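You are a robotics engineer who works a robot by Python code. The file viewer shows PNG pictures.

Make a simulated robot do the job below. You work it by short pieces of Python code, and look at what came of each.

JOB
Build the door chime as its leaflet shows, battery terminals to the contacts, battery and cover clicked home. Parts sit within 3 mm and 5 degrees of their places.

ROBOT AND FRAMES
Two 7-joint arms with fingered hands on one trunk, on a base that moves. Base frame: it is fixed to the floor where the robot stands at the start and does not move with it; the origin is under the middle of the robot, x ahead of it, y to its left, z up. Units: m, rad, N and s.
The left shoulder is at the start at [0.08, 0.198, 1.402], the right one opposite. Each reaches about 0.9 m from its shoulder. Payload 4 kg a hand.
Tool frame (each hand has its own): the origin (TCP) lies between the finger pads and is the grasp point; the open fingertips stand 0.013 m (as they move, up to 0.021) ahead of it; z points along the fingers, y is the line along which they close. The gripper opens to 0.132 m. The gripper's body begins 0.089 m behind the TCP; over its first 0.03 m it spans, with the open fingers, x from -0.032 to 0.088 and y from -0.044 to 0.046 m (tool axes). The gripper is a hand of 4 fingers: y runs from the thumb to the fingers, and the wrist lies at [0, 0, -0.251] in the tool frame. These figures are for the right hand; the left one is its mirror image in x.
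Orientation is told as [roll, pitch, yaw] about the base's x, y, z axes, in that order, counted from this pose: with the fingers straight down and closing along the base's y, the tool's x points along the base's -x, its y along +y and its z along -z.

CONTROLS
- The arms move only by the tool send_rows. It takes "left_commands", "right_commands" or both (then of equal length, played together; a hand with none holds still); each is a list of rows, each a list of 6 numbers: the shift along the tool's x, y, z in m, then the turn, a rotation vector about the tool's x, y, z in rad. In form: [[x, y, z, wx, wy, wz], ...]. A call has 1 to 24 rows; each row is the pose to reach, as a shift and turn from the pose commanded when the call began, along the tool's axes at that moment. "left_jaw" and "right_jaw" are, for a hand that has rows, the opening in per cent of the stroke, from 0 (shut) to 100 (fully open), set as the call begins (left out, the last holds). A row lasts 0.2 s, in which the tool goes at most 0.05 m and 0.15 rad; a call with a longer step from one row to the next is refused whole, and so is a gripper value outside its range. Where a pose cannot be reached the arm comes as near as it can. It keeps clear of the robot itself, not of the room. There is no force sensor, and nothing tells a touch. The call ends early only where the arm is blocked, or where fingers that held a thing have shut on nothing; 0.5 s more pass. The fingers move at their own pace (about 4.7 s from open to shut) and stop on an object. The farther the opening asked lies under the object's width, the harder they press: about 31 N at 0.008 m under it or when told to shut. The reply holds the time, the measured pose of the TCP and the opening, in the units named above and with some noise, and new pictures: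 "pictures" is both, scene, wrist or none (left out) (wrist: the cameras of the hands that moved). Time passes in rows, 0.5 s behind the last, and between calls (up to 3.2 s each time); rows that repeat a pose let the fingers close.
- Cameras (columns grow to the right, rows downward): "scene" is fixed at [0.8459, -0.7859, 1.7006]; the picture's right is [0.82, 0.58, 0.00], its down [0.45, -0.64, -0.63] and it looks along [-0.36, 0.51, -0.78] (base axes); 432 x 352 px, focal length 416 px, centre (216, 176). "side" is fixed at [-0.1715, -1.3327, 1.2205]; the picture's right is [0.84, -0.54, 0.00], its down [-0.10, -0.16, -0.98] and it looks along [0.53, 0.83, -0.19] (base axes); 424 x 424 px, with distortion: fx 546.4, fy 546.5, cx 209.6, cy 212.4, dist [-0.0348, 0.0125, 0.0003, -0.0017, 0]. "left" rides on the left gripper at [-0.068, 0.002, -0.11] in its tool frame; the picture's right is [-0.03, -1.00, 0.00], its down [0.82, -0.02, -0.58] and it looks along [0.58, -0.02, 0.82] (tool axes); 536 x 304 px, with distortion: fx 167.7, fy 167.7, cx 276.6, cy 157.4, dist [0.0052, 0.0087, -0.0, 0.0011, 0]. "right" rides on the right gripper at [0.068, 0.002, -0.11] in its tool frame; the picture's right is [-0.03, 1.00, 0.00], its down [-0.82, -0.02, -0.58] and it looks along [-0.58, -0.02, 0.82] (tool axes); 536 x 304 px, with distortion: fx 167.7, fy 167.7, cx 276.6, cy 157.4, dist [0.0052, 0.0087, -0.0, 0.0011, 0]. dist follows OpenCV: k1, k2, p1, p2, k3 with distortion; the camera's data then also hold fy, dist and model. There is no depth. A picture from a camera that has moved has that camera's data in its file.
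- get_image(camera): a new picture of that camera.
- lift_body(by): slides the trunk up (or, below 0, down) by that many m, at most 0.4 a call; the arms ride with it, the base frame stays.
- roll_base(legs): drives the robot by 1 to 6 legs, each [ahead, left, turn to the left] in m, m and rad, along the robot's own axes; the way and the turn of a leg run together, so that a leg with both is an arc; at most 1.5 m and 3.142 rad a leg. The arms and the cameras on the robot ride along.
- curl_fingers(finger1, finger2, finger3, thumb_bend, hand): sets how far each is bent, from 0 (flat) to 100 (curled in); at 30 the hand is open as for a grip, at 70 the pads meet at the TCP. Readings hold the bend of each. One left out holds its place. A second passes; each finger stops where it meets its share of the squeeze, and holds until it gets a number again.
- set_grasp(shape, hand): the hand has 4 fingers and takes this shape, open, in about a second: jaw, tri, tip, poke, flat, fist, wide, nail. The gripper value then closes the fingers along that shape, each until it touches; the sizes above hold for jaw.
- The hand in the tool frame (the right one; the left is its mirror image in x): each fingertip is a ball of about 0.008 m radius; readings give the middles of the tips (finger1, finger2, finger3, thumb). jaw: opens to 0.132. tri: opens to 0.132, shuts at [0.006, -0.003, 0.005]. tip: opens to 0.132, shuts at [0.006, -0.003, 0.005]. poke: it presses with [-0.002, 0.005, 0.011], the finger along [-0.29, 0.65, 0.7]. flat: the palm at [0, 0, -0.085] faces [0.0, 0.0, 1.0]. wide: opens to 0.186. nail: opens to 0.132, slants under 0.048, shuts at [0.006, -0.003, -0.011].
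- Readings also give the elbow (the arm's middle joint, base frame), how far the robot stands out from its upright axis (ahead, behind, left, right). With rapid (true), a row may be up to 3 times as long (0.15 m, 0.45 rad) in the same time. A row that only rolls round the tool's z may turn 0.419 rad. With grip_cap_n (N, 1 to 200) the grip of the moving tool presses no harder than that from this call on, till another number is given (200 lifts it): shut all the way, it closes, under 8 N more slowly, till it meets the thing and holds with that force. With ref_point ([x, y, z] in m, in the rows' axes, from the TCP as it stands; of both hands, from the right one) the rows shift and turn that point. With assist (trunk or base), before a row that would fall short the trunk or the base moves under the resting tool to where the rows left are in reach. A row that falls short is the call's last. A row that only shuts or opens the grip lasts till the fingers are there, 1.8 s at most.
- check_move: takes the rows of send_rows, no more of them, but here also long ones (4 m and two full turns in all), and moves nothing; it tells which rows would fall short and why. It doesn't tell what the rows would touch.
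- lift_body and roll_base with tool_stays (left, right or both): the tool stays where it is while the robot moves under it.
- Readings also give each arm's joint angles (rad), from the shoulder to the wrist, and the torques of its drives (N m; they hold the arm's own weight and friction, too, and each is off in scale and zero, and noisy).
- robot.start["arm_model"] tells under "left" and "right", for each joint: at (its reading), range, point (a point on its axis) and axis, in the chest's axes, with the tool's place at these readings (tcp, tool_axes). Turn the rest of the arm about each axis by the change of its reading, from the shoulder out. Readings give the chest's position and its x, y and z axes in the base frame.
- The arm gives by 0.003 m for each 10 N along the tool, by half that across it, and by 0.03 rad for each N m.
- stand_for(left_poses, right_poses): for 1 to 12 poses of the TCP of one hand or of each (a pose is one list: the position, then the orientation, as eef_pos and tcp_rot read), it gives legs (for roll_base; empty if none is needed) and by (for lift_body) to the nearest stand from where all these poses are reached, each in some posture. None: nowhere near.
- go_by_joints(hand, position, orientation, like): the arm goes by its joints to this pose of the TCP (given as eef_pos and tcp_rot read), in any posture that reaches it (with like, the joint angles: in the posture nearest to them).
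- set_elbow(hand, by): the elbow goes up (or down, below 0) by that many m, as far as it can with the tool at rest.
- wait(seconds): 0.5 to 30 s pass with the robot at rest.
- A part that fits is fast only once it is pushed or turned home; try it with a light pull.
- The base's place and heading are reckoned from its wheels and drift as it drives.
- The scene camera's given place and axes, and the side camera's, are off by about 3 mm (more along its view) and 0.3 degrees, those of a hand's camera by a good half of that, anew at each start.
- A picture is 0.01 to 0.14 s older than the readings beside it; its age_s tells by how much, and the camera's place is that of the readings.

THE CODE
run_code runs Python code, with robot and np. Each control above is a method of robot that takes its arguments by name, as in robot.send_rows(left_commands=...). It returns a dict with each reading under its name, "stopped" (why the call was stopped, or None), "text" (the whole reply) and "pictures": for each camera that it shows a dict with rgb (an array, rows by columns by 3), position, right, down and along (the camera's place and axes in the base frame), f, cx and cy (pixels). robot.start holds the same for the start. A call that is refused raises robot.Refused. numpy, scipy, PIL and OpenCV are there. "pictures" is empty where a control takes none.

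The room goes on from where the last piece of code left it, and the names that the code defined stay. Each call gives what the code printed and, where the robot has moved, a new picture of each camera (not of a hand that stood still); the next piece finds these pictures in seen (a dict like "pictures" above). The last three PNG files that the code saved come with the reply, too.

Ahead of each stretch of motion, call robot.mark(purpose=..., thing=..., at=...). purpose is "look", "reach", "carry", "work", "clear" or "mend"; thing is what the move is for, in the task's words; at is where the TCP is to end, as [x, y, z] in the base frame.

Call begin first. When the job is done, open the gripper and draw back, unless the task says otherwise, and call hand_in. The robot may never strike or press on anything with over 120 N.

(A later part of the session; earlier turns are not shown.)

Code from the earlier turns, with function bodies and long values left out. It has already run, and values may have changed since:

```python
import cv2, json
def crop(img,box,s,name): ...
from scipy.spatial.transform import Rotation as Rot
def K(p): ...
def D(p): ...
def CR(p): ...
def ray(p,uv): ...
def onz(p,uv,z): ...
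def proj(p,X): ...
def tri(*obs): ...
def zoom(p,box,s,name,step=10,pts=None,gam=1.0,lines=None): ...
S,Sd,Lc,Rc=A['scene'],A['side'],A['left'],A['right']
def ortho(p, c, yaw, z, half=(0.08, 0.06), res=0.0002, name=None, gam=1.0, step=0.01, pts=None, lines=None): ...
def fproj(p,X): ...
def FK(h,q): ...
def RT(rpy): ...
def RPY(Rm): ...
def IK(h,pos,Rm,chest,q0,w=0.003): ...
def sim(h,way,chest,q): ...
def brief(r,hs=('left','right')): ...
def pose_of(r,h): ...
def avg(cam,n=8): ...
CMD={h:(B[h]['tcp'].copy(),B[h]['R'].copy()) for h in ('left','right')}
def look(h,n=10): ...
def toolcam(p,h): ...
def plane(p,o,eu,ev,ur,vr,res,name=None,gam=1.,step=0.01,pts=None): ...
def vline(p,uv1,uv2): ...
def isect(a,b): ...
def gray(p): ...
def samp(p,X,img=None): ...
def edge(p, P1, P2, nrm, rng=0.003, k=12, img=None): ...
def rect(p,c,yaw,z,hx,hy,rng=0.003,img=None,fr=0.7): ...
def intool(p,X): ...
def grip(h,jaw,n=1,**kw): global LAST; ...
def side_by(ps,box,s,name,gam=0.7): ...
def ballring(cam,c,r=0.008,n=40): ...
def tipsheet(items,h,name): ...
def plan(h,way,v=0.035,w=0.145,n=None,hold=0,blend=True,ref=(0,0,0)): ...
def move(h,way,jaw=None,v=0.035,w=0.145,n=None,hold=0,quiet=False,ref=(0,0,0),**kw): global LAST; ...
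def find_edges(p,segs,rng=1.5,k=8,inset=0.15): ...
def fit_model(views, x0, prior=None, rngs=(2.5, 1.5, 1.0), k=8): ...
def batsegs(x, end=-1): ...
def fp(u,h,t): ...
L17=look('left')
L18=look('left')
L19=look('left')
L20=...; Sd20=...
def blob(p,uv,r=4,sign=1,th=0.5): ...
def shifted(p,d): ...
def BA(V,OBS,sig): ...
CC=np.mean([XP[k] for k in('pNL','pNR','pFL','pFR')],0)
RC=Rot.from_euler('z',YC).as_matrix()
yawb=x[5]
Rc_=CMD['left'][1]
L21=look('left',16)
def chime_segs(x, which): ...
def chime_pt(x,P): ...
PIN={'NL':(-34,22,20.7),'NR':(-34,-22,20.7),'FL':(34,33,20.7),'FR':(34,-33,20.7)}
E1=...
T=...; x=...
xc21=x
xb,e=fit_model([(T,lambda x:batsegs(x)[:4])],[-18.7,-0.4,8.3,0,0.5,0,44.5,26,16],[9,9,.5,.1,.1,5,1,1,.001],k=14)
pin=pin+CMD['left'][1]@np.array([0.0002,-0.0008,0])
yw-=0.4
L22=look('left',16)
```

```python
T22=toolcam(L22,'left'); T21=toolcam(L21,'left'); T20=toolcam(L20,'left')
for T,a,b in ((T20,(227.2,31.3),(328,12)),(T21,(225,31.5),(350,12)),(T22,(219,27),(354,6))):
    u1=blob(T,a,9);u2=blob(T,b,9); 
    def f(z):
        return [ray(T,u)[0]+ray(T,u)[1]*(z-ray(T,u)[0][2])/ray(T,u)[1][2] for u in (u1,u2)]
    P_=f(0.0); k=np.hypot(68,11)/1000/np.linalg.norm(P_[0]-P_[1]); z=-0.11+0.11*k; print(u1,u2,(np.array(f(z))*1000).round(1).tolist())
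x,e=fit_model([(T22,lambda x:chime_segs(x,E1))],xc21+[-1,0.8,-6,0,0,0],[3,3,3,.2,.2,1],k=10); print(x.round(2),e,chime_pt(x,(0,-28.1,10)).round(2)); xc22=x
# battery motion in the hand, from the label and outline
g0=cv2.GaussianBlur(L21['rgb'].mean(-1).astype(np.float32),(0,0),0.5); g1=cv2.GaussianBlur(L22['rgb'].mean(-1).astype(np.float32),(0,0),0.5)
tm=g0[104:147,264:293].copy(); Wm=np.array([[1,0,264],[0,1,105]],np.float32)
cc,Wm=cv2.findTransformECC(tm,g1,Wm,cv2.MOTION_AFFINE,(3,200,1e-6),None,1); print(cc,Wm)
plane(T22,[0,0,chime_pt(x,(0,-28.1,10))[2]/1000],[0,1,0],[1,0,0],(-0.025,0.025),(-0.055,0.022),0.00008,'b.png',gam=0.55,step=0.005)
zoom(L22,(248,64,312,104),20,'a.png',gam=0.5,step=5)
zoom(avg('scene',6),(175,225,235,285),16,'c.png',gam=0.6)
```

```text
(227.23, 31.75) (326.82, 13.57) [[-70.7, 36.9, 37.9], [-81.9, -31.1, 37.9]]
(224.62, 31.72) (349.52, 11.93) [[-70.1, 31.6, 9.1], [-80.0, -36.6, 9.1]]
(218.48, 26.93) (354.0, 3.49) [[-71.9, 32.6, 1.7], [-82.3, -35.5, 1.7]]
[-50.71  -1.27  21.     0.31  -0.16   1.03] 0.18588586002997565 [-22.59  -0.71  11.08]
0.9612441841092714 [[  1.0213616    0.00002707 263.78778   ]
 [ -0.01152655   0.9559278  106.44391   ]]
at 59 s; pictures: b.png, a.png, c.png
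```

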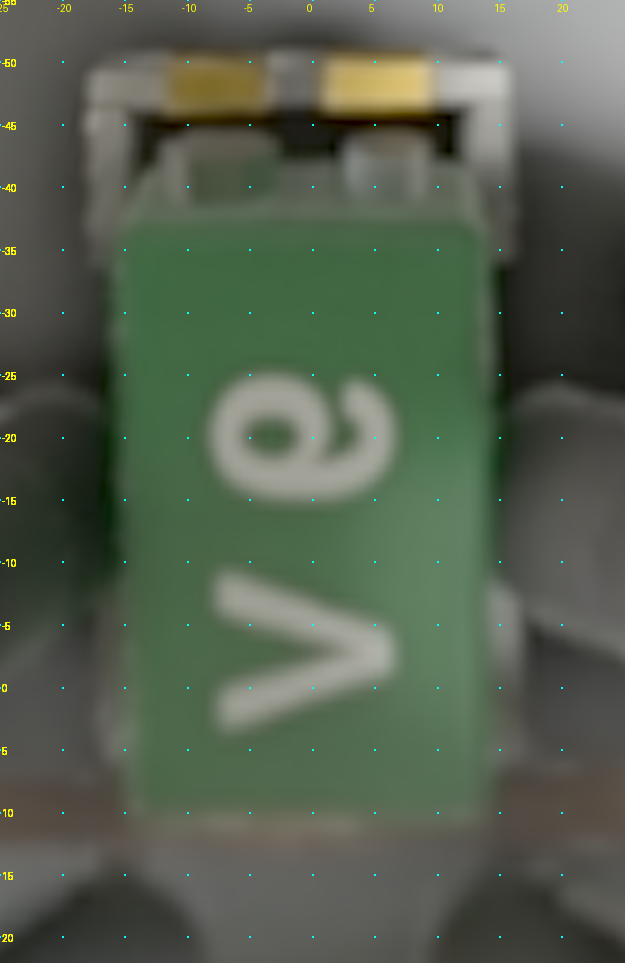

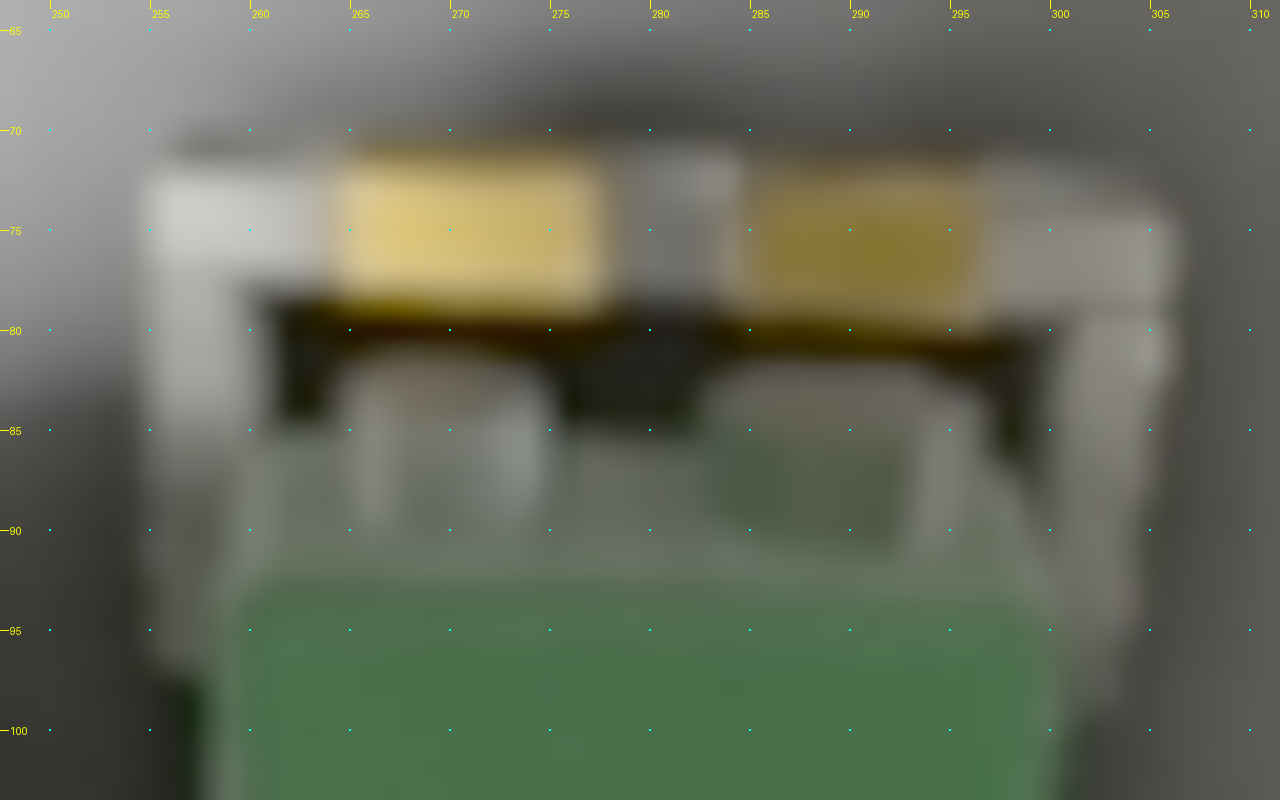

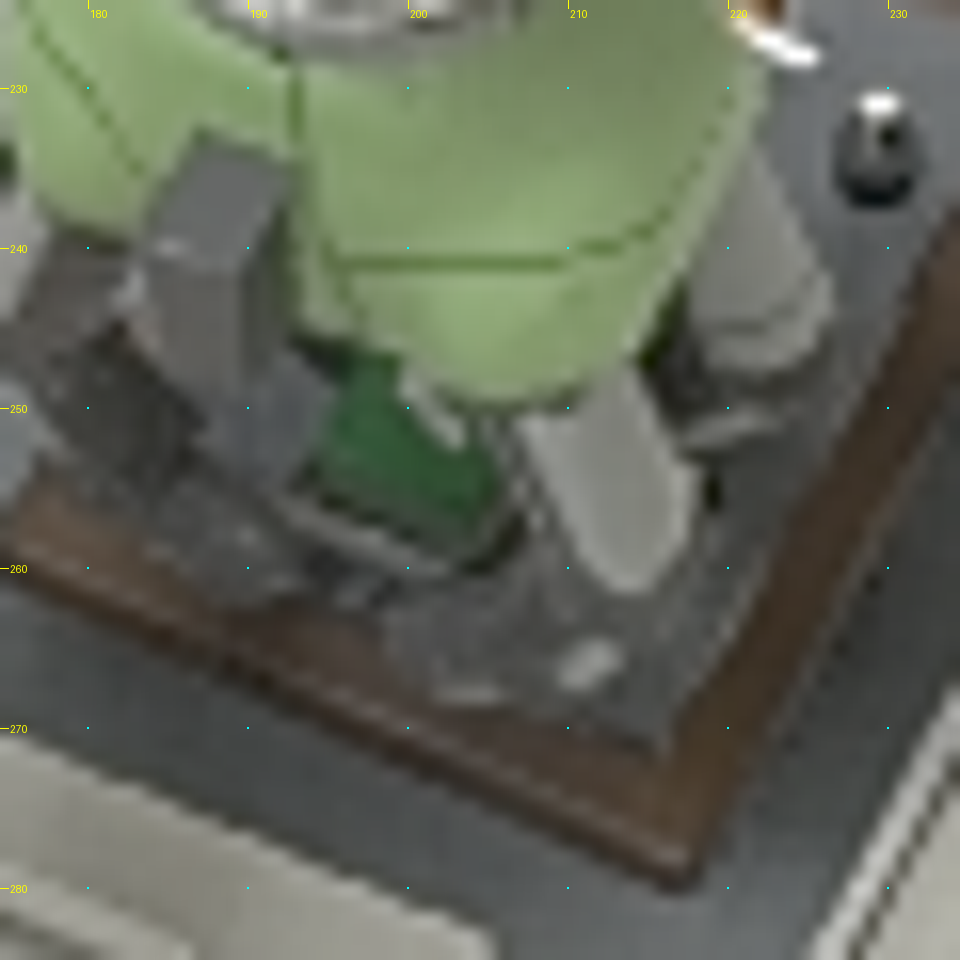

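```python
pin=pin+CMD['left'][1]@np.array([-0.0010,-0.0009,0]); yw-=1.0
robot.mark(purpose='work',thing='battery',at=[0.5556,-0.4385,0.859])
r=move('left',[(pin+[0,0,-0.0085],[0,0,yw]),(pin+[0,0,-0.0135],[0,0,yw])],v=0.0015,ref=(-0.02,0,0))
L23=look('left',16)
side_by([L22,L23],(226,55,326,165),7,'a.png',gam=0.6)
def pinz(p,a,b):
    T=toolcam(p,'left'); u1=blob(T,a,9);u2=blob(T,b,9)
    f=lambda z:[ray(T,u)[0]+ray(T,u)[1]*(z-ray(T,u)[0][2])/ray(T,u)[1][2] for u in (u1,u2)]
    P_=f(0.0); k=np.hypot(68,11)/1000/np.linalg.norm(P_[0]-P_[1]); z=-0.11+0.11*k; print(u1,u2,(np.array(f(z))*1000).round(1).tolist())
def label(p):
    g1=cv2.GaussianBlur(p['rgb'].mean(-1).astype(np.float32),(0,0),0.5)
    m=cv2.matchTemplate(g1[70:190,240:320],tm,cv2.TM_CCOEFF_NORMED); _,_,_,loc=cv2.minMaxLoc(m)
    Wm=np.array([[1,0,240+loc[0]],[0,1,70+loc[1]]],np.float32)
    cc,Wm=cv2.findTransformECC(tm,g1,Wm,cv2.MOTION_AFFINE,(3,200,1e-6),None,1); print('label',round(cc,3),Wm.round(3).tolist())
label(L23)
xc23,e=fit_model([(toolcam(L23,'left'),lambda x:chime_segs(x,E1))],xc22+[1,0.9,-3.5,0,0,-1],[3,3,3,.2,.2,1],k=10); print(xc23.round(2),e,chime_pt(xc23,(0,-28.1,10)).round(2))
```

```text
6 rows; cmd [ 0.5555 -0.4385  0.859 ]
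t 60.8 stopped None base [0.1497, -0.2735, 0.007] chest [0.1507, -0.2751, 1.4102]
left [0.5557, -0.4398, 0.8594] [ 0.23 -0.11 98.38] w 0.022 bend [64.0, 68.0, 68.0, 63.0]
  q [-0.84, 0.347, 0.251, 1.012, 2.496, 1.972, 0.337] tq [2.61, 11.21, 8.57, 3.86, -0.67, 0.16, 0.19]
  tips [[-0.018, 0.0189, 0.005], [0.0179, 0.0126, 0.003], [0.0183, -0.0118, 0.0041], [-0.0182, -0.0197, 0.0041]]
cam-tcp [ 0.5554 -0.4383  0.8594] [ 0.13 -0.11 98.37]
label 0.947 [[1.0329999923706055, 0.032999999821186066, 262.7439880371094], [-0.026000000536441803, 0.9409999847412109, 111.41699981689453]]
[-49.84  -0.54  16.87   0.42   0.22   0.41] 0.1917477827406283 [-21.78  -0.27   6.77]
at 61 s; pictures: scene, left, side, a.png
```

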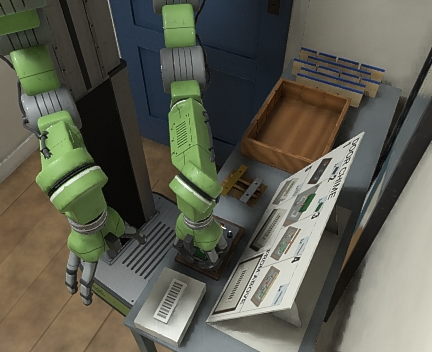

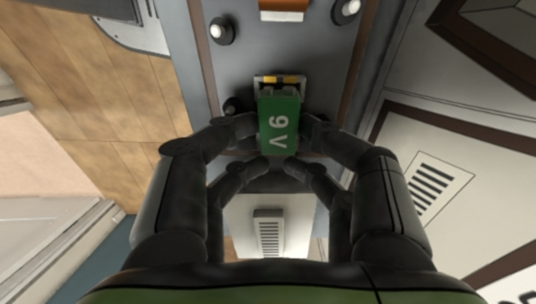

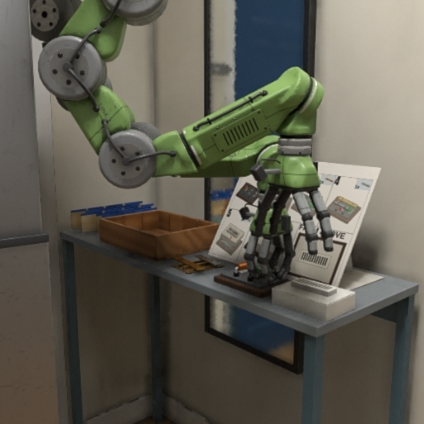

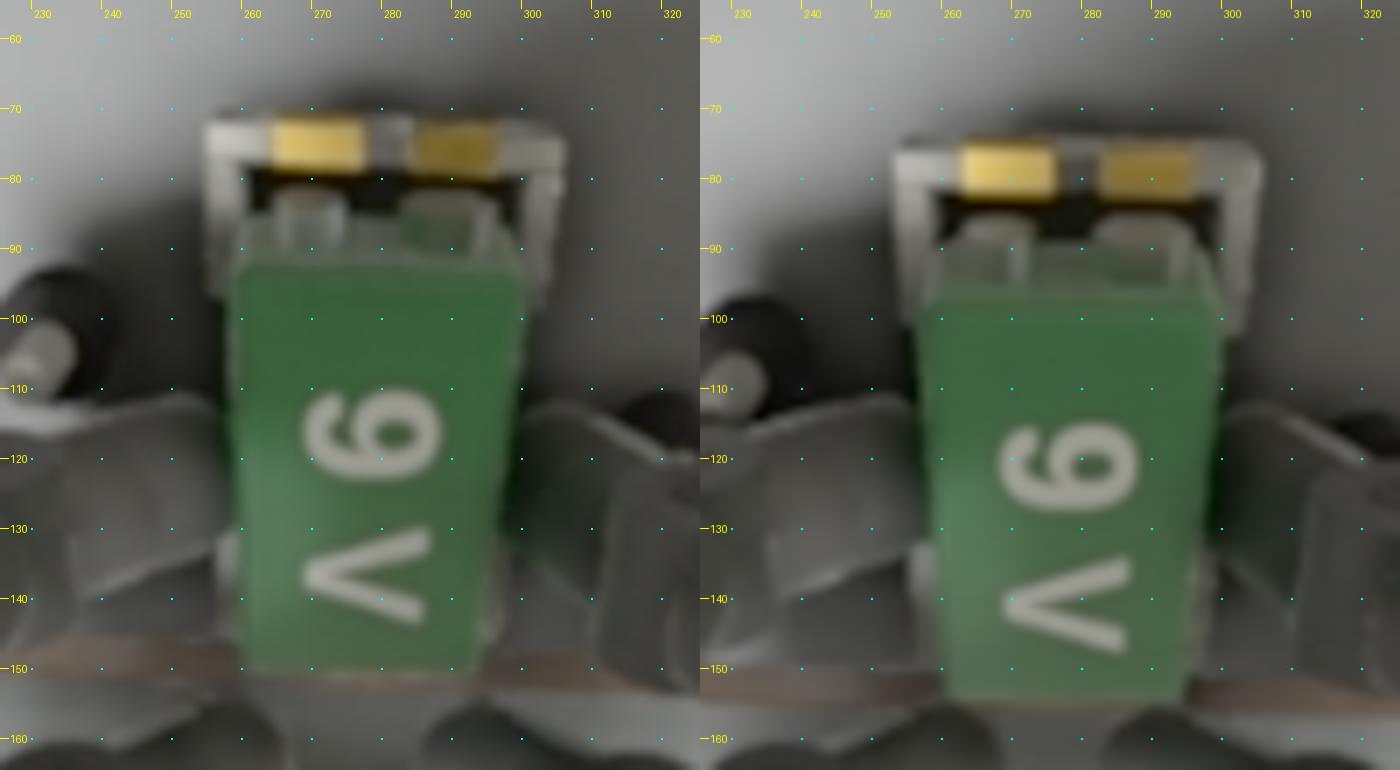

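```python
def batrep(p,x0,xc,name=None):
    T=toolcam(p,'left')
    x,e=fit_model([(T,batsegs)],list(x0)+[44.3,26,16.5],[9,9,9,4,15,5,.001,.001,.001],k=12,rngs=(2,1.5,1))
    c=x[:3];Rm=Rot.from_rotvec(np.radians(x[3:6])).as_matrix(); Rb=Rot.from_rotvec(np.radians(xc[3:6])).as_matrix()@np.array([[0,-1,0],[-1,0,0],[0,0,-1.]])
    print(x[:6].round(1),round(e,2),'bottom corners in chime frame',[(((c+Rm@np.array([a*22.15,b*13,8.25]))-xc[:3])@Rb).round(1).tolist() for a in(-1,1) for b in (1,-1)])
    if name: zoom(T,(246,68,316,162),10,name,gam=0.5,lines=[np.array(s) for s in batsegs(x)])
    return x
batrep(L21,[-18.6,-.4,8.4,0,0,.6],xc21); batrep(L22,[-18.8,-.4,6,0,-6,.6],xc22); batrep(L23,[-17.5,0,4,0,-8,0],xc23,'a.png')
zoom(L23,(248,68,312,108),20,'b.png',gam=0.5,step=5)
side_by([avg('side',10)],(245,260,285,290),25,'c.png',gam=0.5)
```

```text
[-18.1  -1.4   9.5   2.9   3.2  -0.1] 0.19 bottom corners in chime frame [[-13.2, -9.0, 8.4], [12.8, -8.4, 9.5], [-12.2, -53.2, 10.9], [13.7, -52.6, 12.1]]
[-19.   -0.8   7.9  -0.3  -3.5   0.6] 0.2 bottom corners in chime frame [[-13.1, -9.2, 6.4], [12.9, -9.0, 6.1], [-12.8, -53.4, 3.8], [13.2, -53.3, 3.5]]
[-19.1  -0.4   0.5   1.   -6.7  -1.5] 0.22 bottom corners in chime frame [[-13.5, -8.2, 10.6], [12.5, -7.4, 10.9], [-12.0, -52.2, 5.2], [14.0, -51.3, 5.5]]
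at 61 s; pictures: a.png, b.png, c.png
```

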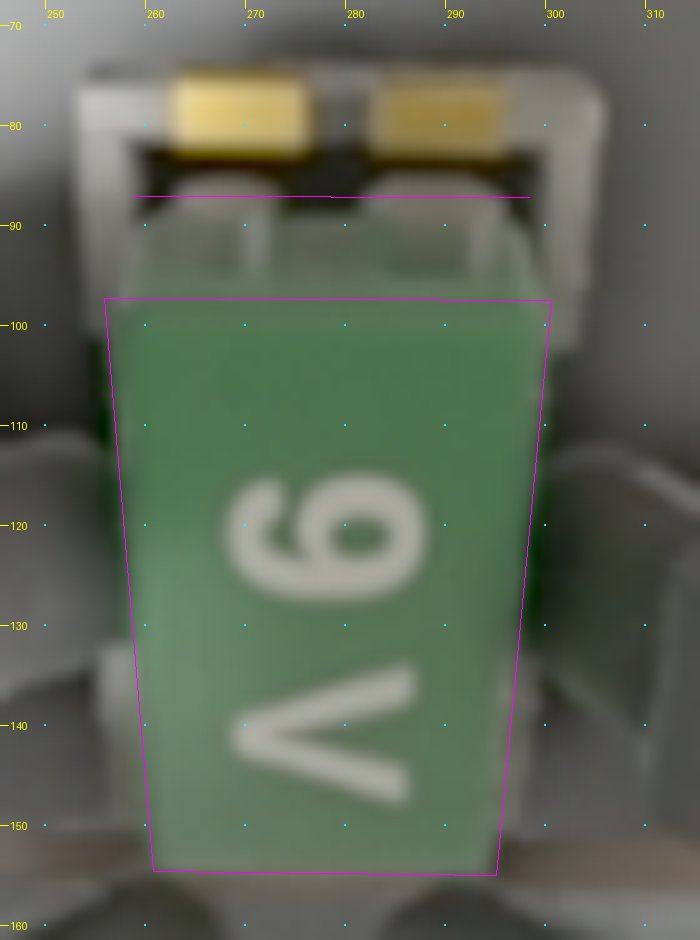

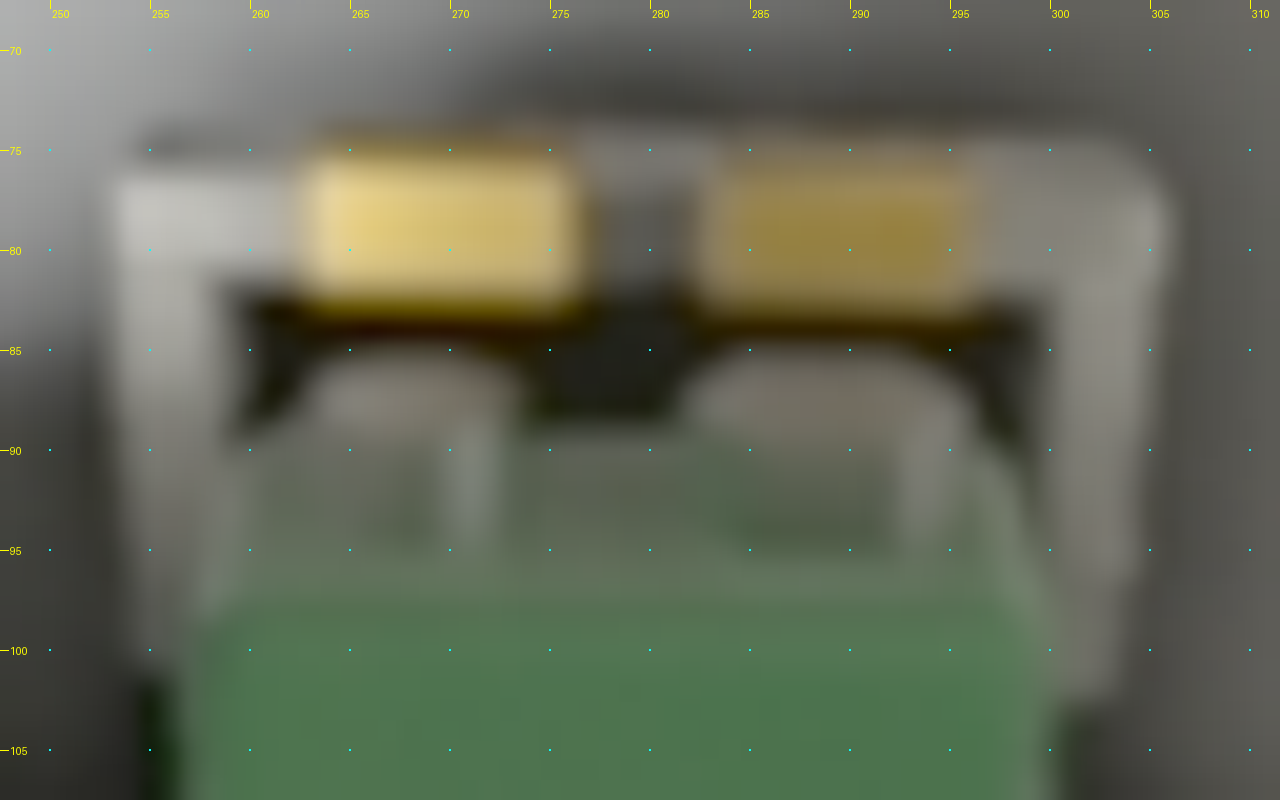

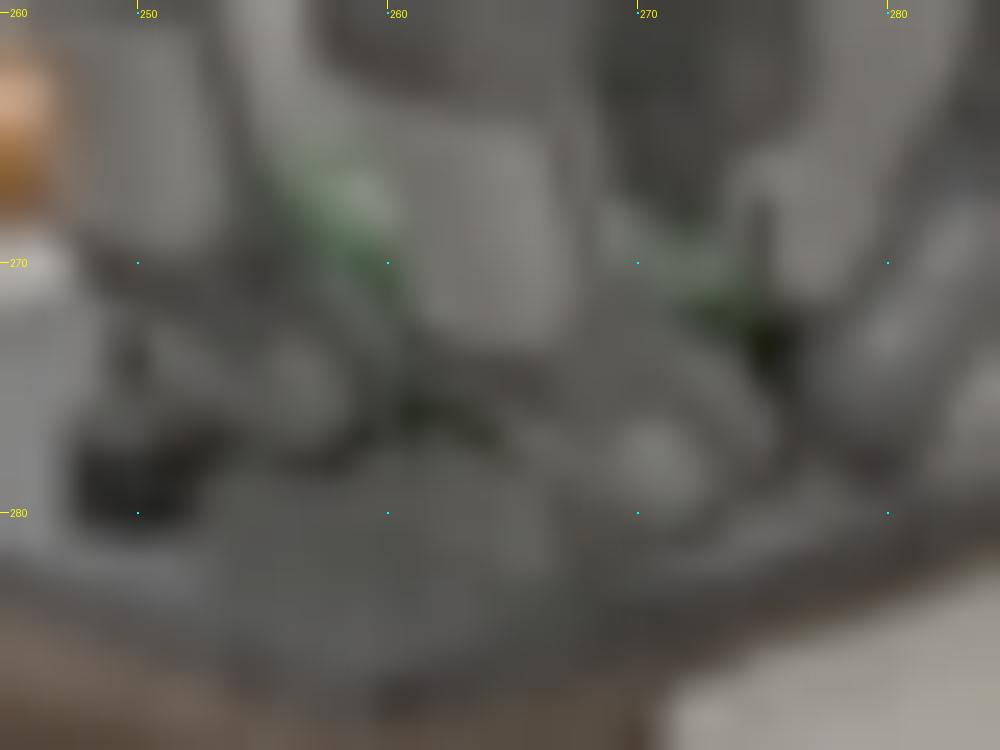

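```python
pin=pin+CMD['left'][1]@np.array([0.0007,-0.0015,0])
robot.mark(purpose='work',thing='battery',at=[0.557,-0.439,0.8595])
r=move('left',[(pin+[0,0,-0.0135],[0,1.5,yw-0.5])],n=3,ref=(-0.02,0,0))
L24=look('left',16)
side_by([L23,L24],(226,55,326,165),7,'a.png',gam=0.6); label(L24)
xc24,e=fit_model([(toolcam(L24,'left'),lambda x:chime_segs(x,E1))],xc23+[-1,1.2,-0.5,0,0,-.5],[3,3,3,.2,1,1],k=10,rngs=(4,2.5,1.5,1)); print(xc24.round(2),e,chime_pt(xc24,(0,-28.1,10)).round(2))
```

```text
3 rows; cmd [ 0.5569 -0.439   0.8595]
t 61.9 stopped None base [0.1497, -0.2735, 0.007] chest [0.1503, -0.2753, 1.4102]
left [0.5564, -0.4408, 0.8612] [ 0.    1.43 97.57] w 0.0209 bend [63.0, 68.0, 68.0, 63.0]
  q [-0.831, 0.325, 0.258, 1.04, 2.52, 1.955, 0.326] tq [3.88, 10.91, 7.82, 3.65, -1.33, -0.21, 0.05]
  tips [[-0.0179, 0.0198, 0.0049], [0.0179, 0.0126, 0.003], [0.0183, -0.0118, 0.0041], [-0.0191, -0.0186, 0.0058]]
cam-tcp [ 0.5556 -0.4381  0.8608] [ 0.12  1.46 97.7 ]
label 0.957 [[1.0299999713897705, 0.05900000035762787, 260.5929870605469], [-0.026000000536441803, 0.9160000085830688, 111.94100189208984]]
[-50.86   0.98  15.82   0.51  -0.95  -1.14] 0.21049345305363054 [-22.6    0.51   6.29]
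at 62 s; pictures: scene, side, a.png
```

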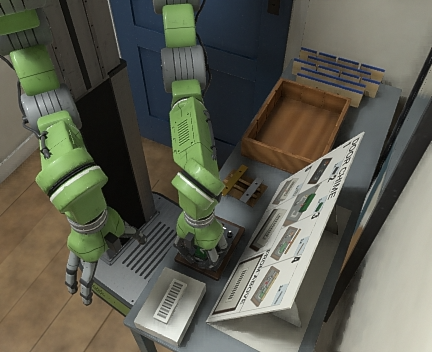

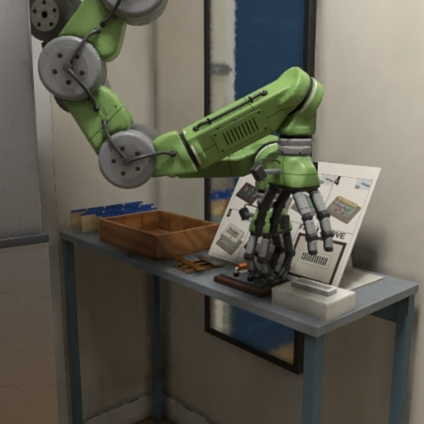

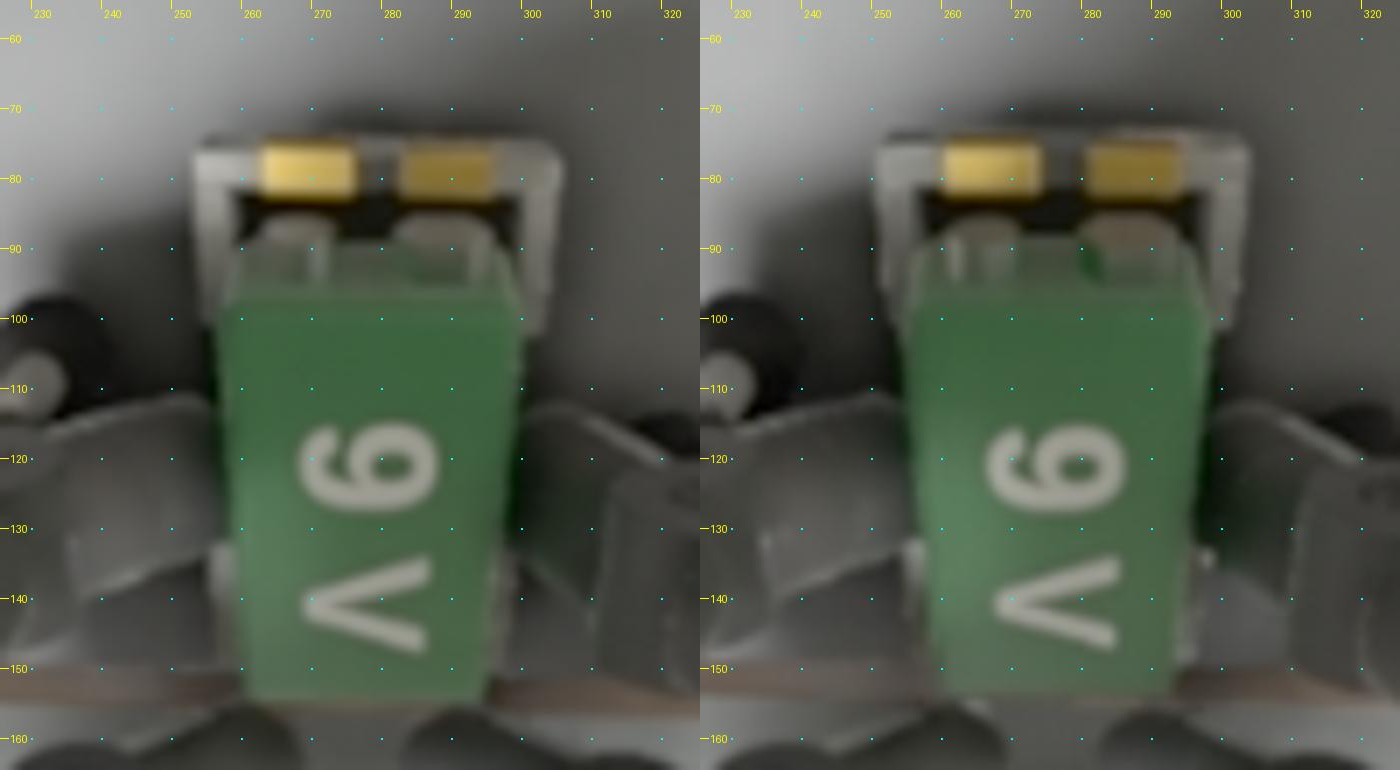

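```python
pin=pin+RT(np.radians([0,0,98.4]))@np.array([0.0003,0.0010,0])
robot.mark(purpose='work',thing='battery',at=[0.556,-0.439,0.866])
r=move('left',[(pin+[0,0,-0.0142],[0,8.5,yw-0.5])],n=4,ref=(-0.02,0,0.005))
L25=look('left',16)
side_by([L24,L25],(226,55,326,165),7,'a.png',gam=0.6); label(L25)
def chime_from(p,pref,xref):
    # carry the chime pose from an earlier picture over by the hand's motion
    M=np.array([[0,-1,0],[-1,0,0],[0,0,-1.]]); Rb=Rot.from_rotvec(np.radians(xref[3:6])).as_matrix()@M
    c=pref['tcp']+pref['R']@xref[:3]/1000; Rw=pref['R']@Rb
    return np.r_[intool(p,c),np.degrees(Rot.from_matrix(p['R'].T@Rw@M.T).as_rotvec())]
x0=chime_from(L25,L21,xc21)
xc25,e=fit_model([(toolcam(L25,'left'),lambda x:chime_segs(x,E1))],x0,[3,3,3,.2,.2,1],k=10,rngs=(4,2.5,1.5,1)); print(x0.round(2),xc25.round(2),e,chime_pt(xc25,(0,-28.1,10)).round(2))
```

```text
4 rows; cmd [ 0.5559 -0.4385  0.8662]
t 63.1 stopped None base [0.1498, -0.2734, 0.007] chest [0.151, -0.2748, 1.4102]
left [0.5572, -0.4377, 0.8663] [ 0.06  8.42 97.57] w 0.0206 bend [62.0, 64.0, 65.0, 64.0]
  q [-0.792, 0.22, 0.284, 1.173, 2.623, 1.894, 0.316] tq [2.8, 11.96, 9.81, 5.33, -0.62, 0.17, 0.2]
  tips [[-0.0185, 0.0205, 0.0062], [0.0187, 0.0175, 0.0058], [0.0174, -0.0171, 0.0045], [-0.0192, -0.0204, 0.0056]]
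cam-tcp [ 0.5563 -0.4375  0.8653] [ 0.11  8.49 97.49]
label 0.78 [[0.9570000171661377, 0.07000000029802322, 263.4989929199219], [-0.08900000154972076, 0.8159999847412109, 114.56800079345703]]
[-51.4    0.8   14.8    0.55  -8.52  -0.68] [-50.46   1.13  15.33   0.43  -9.    -0.71] 0.2299271341831293 [-21.14   0.84   9.85]
at 63 s; pictures: scene, left, side, a.png
```

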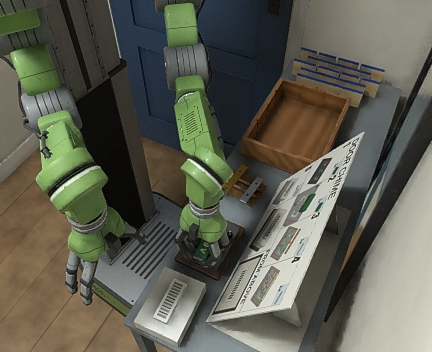

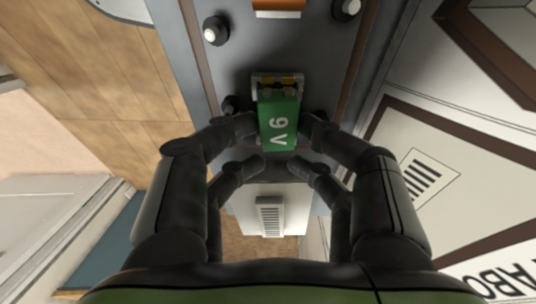

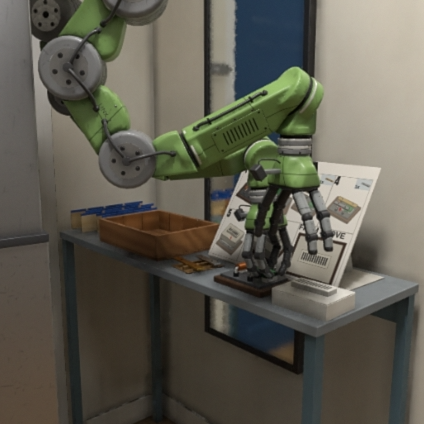

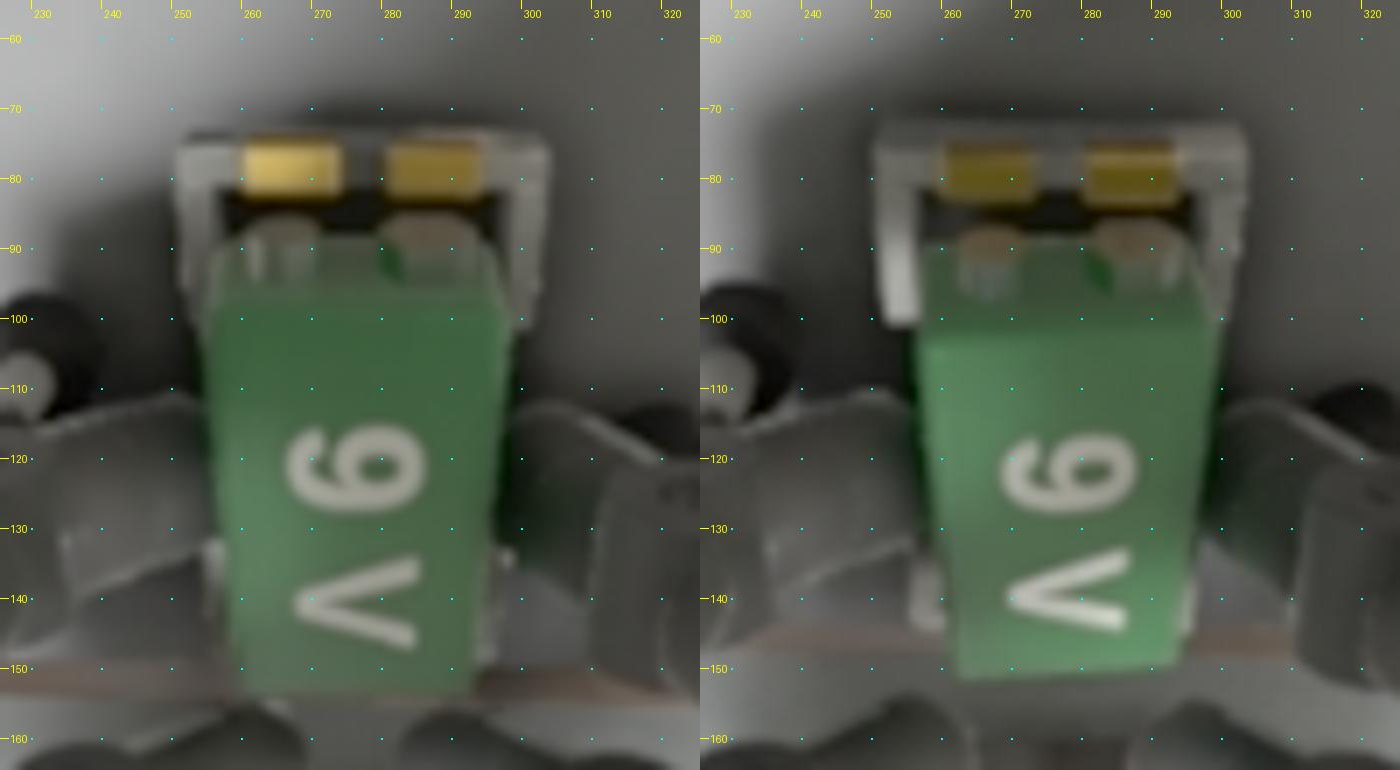

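```python
batrep(L25,[-17.5,0,8,0,-15,-1],xc25,'a.png')
Sd25=avg('side',10); S25=avg('scene',10)
side_by([Sd20,Sd25],(245,255,285,290),18,'c.png',gam=0.5)
side_by([S,S25],(185,228,225,272),18,'b.png',gam=0.6)
```

```text
[-18.3   0.6   4.7  -5.7 -16.1  -2. ] 0.12 bottom corners in chime frame [[-13.7, -7.4, 11.6], [12.1, -6.9, 8.8], [-13.4, -51.4, 6.0], [12.5, -50.8, 3.3]]
at 63 s; pictures: a.png, c.png, b.png
```

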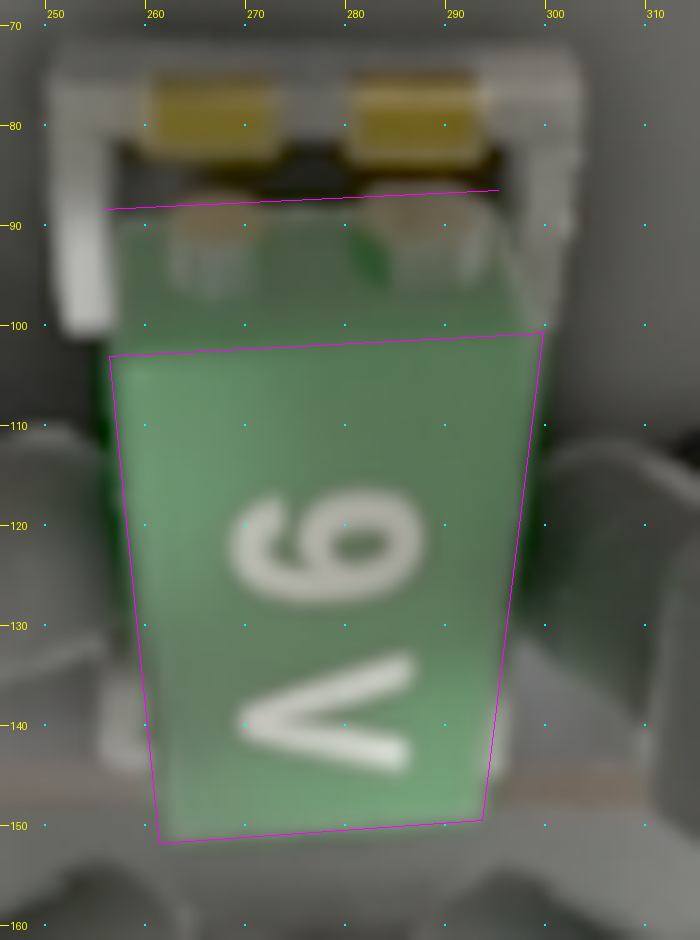

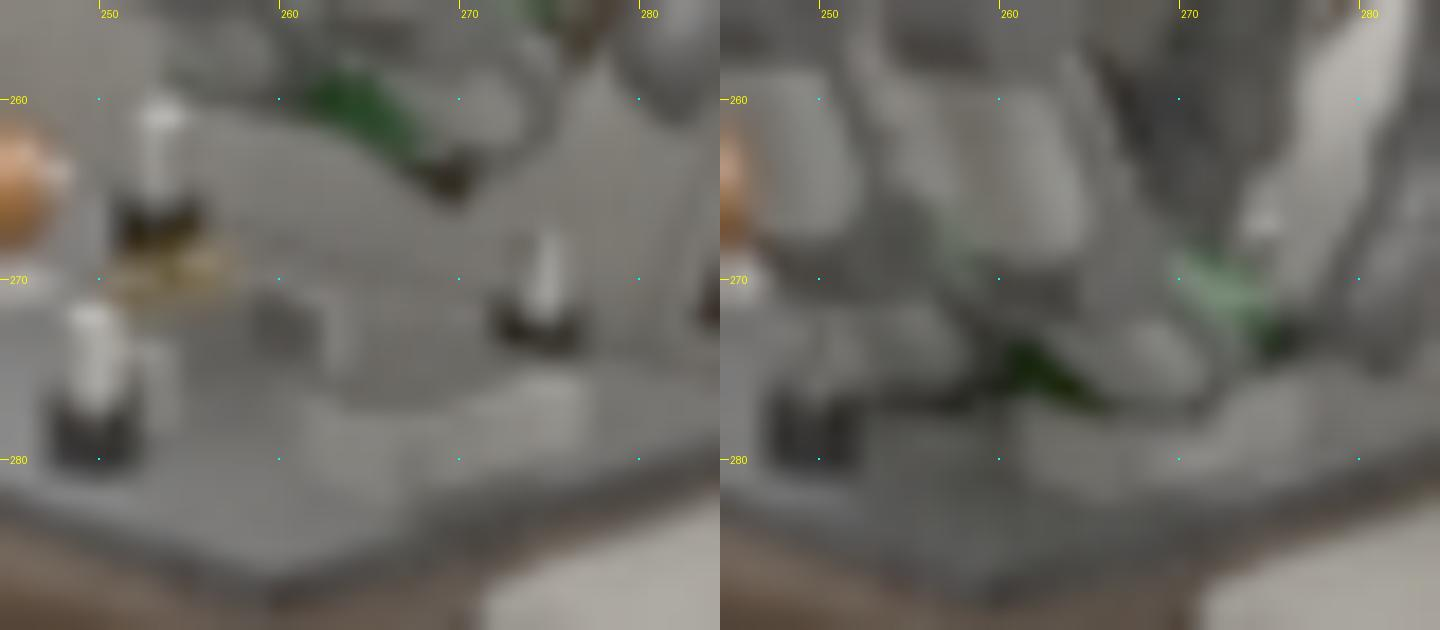

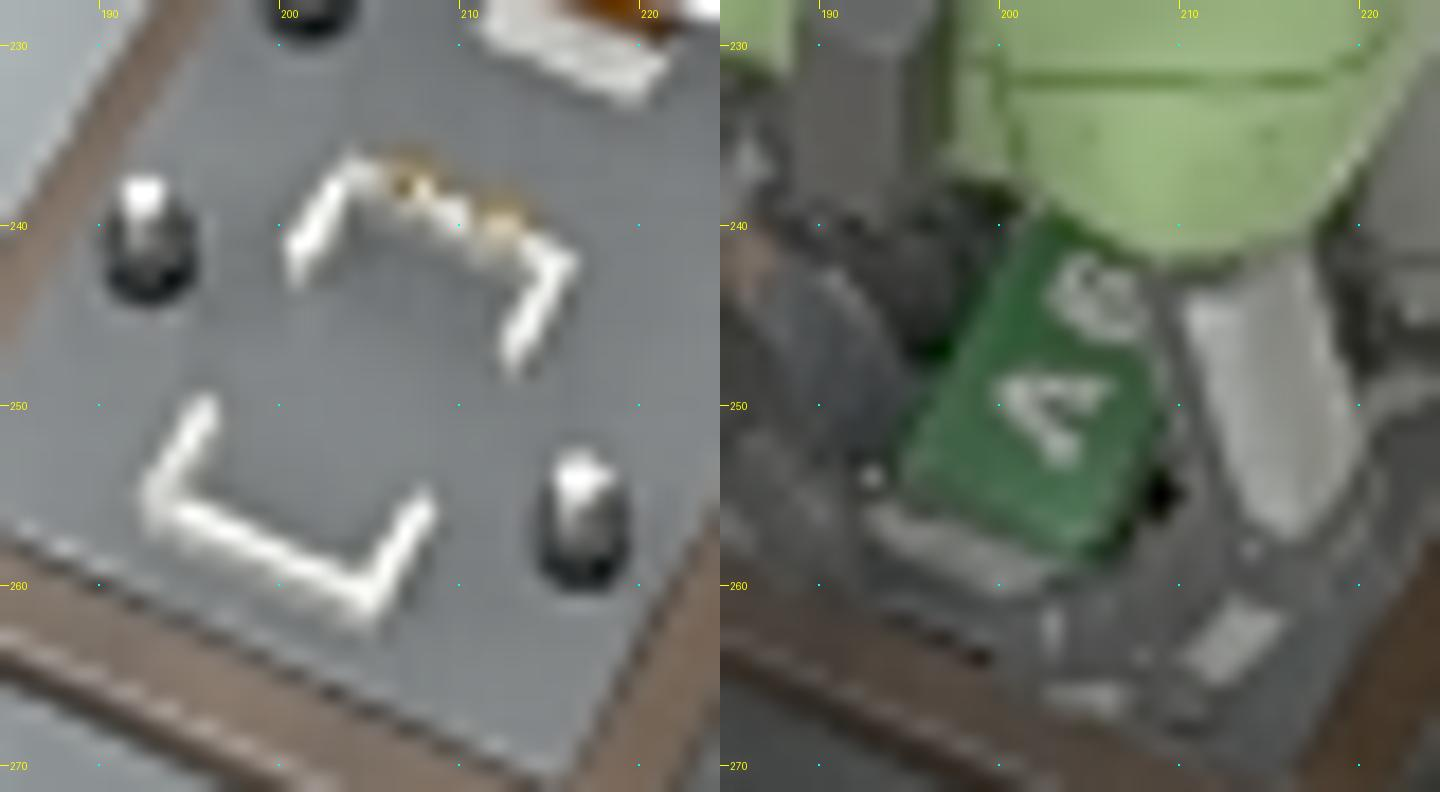

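```python
pin=pin+RT(np.radians([0,0,98.4]))@np.array([0.0004,-0.0012,0])
robot.mark(purpose='work',thing='battery',at=[0.557,-0.439,0.868])
r=move('left',[(pin+[0,0,-0.0117],[0,7,yw-1.0])],n=3,ref=(-0.02,0,0.005))
L26=look('left',16)
side_by([L25,L26],(226,55,326,165),7,'a.png',gam=0.6)
x0=chime_from(L26,L25,xc25)
xc26,e=fit_model([(toolcam(L26,'left'),lambda x:chime_segs(x,E1))],x0,[3,3,3,.2,.2,1],k=10); print(x0.round(2),xc26.round(2),e,chime_pt(xc26,(0,-28.1,10)).round(2))
xb26=batrep(L26,[-18.3,0,6,-4,-13,-1],xc26,'b.png')
```

```text
3 rows; cmd [ 0.557  -0.4389  0.8682]
t 64.1 stopped None base [0.1497, -0.2734, 0.007] chest [0.1511, -0.2747, 1.4102]
left [0.5572, -0.4396, 0.8673] [ 0.29  6.93 97.12] w 0.0205 bend [62.0, 64.0, 65.0, 64.0]
  q [-0.798, 0.246, 0.284, 1.141, 2.599, 1.922, 0.302] tq [2.27, 13.2, 11.42, 6.66, -0.5, -0.06, 0.18]
  tips [[-0.0178, 0.0214, 0.0067], [0.018, 0.0176, 0.0051], [0.0174, -0.0171, 0.0045], [-0.0192, -0.0204, 0.0056]]
cam-tcp [ 0.5565 -0.4367  0.8669] [ 0.23  6.9  97.07]
[-49.4    1.8   18.3    0.56  -7.41  -1.14] [-51.3    2.28  17.89   0.7   -7.5   -0.85] 0.18768079924983241 [-22.13   1.96  11.64]
[-19.    1.1   7.4  -6.5 -13.8  -2.2] 0.25 bottom corners in chime frame [[-13.3, -8.0, 10.6], [12.5, -7.4, 7.4], [-12.9, -52.0, 5.6], [12.9, -51.4, 2.4]]
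at 64 s; pictures: scene, side, a.png, b.png
```

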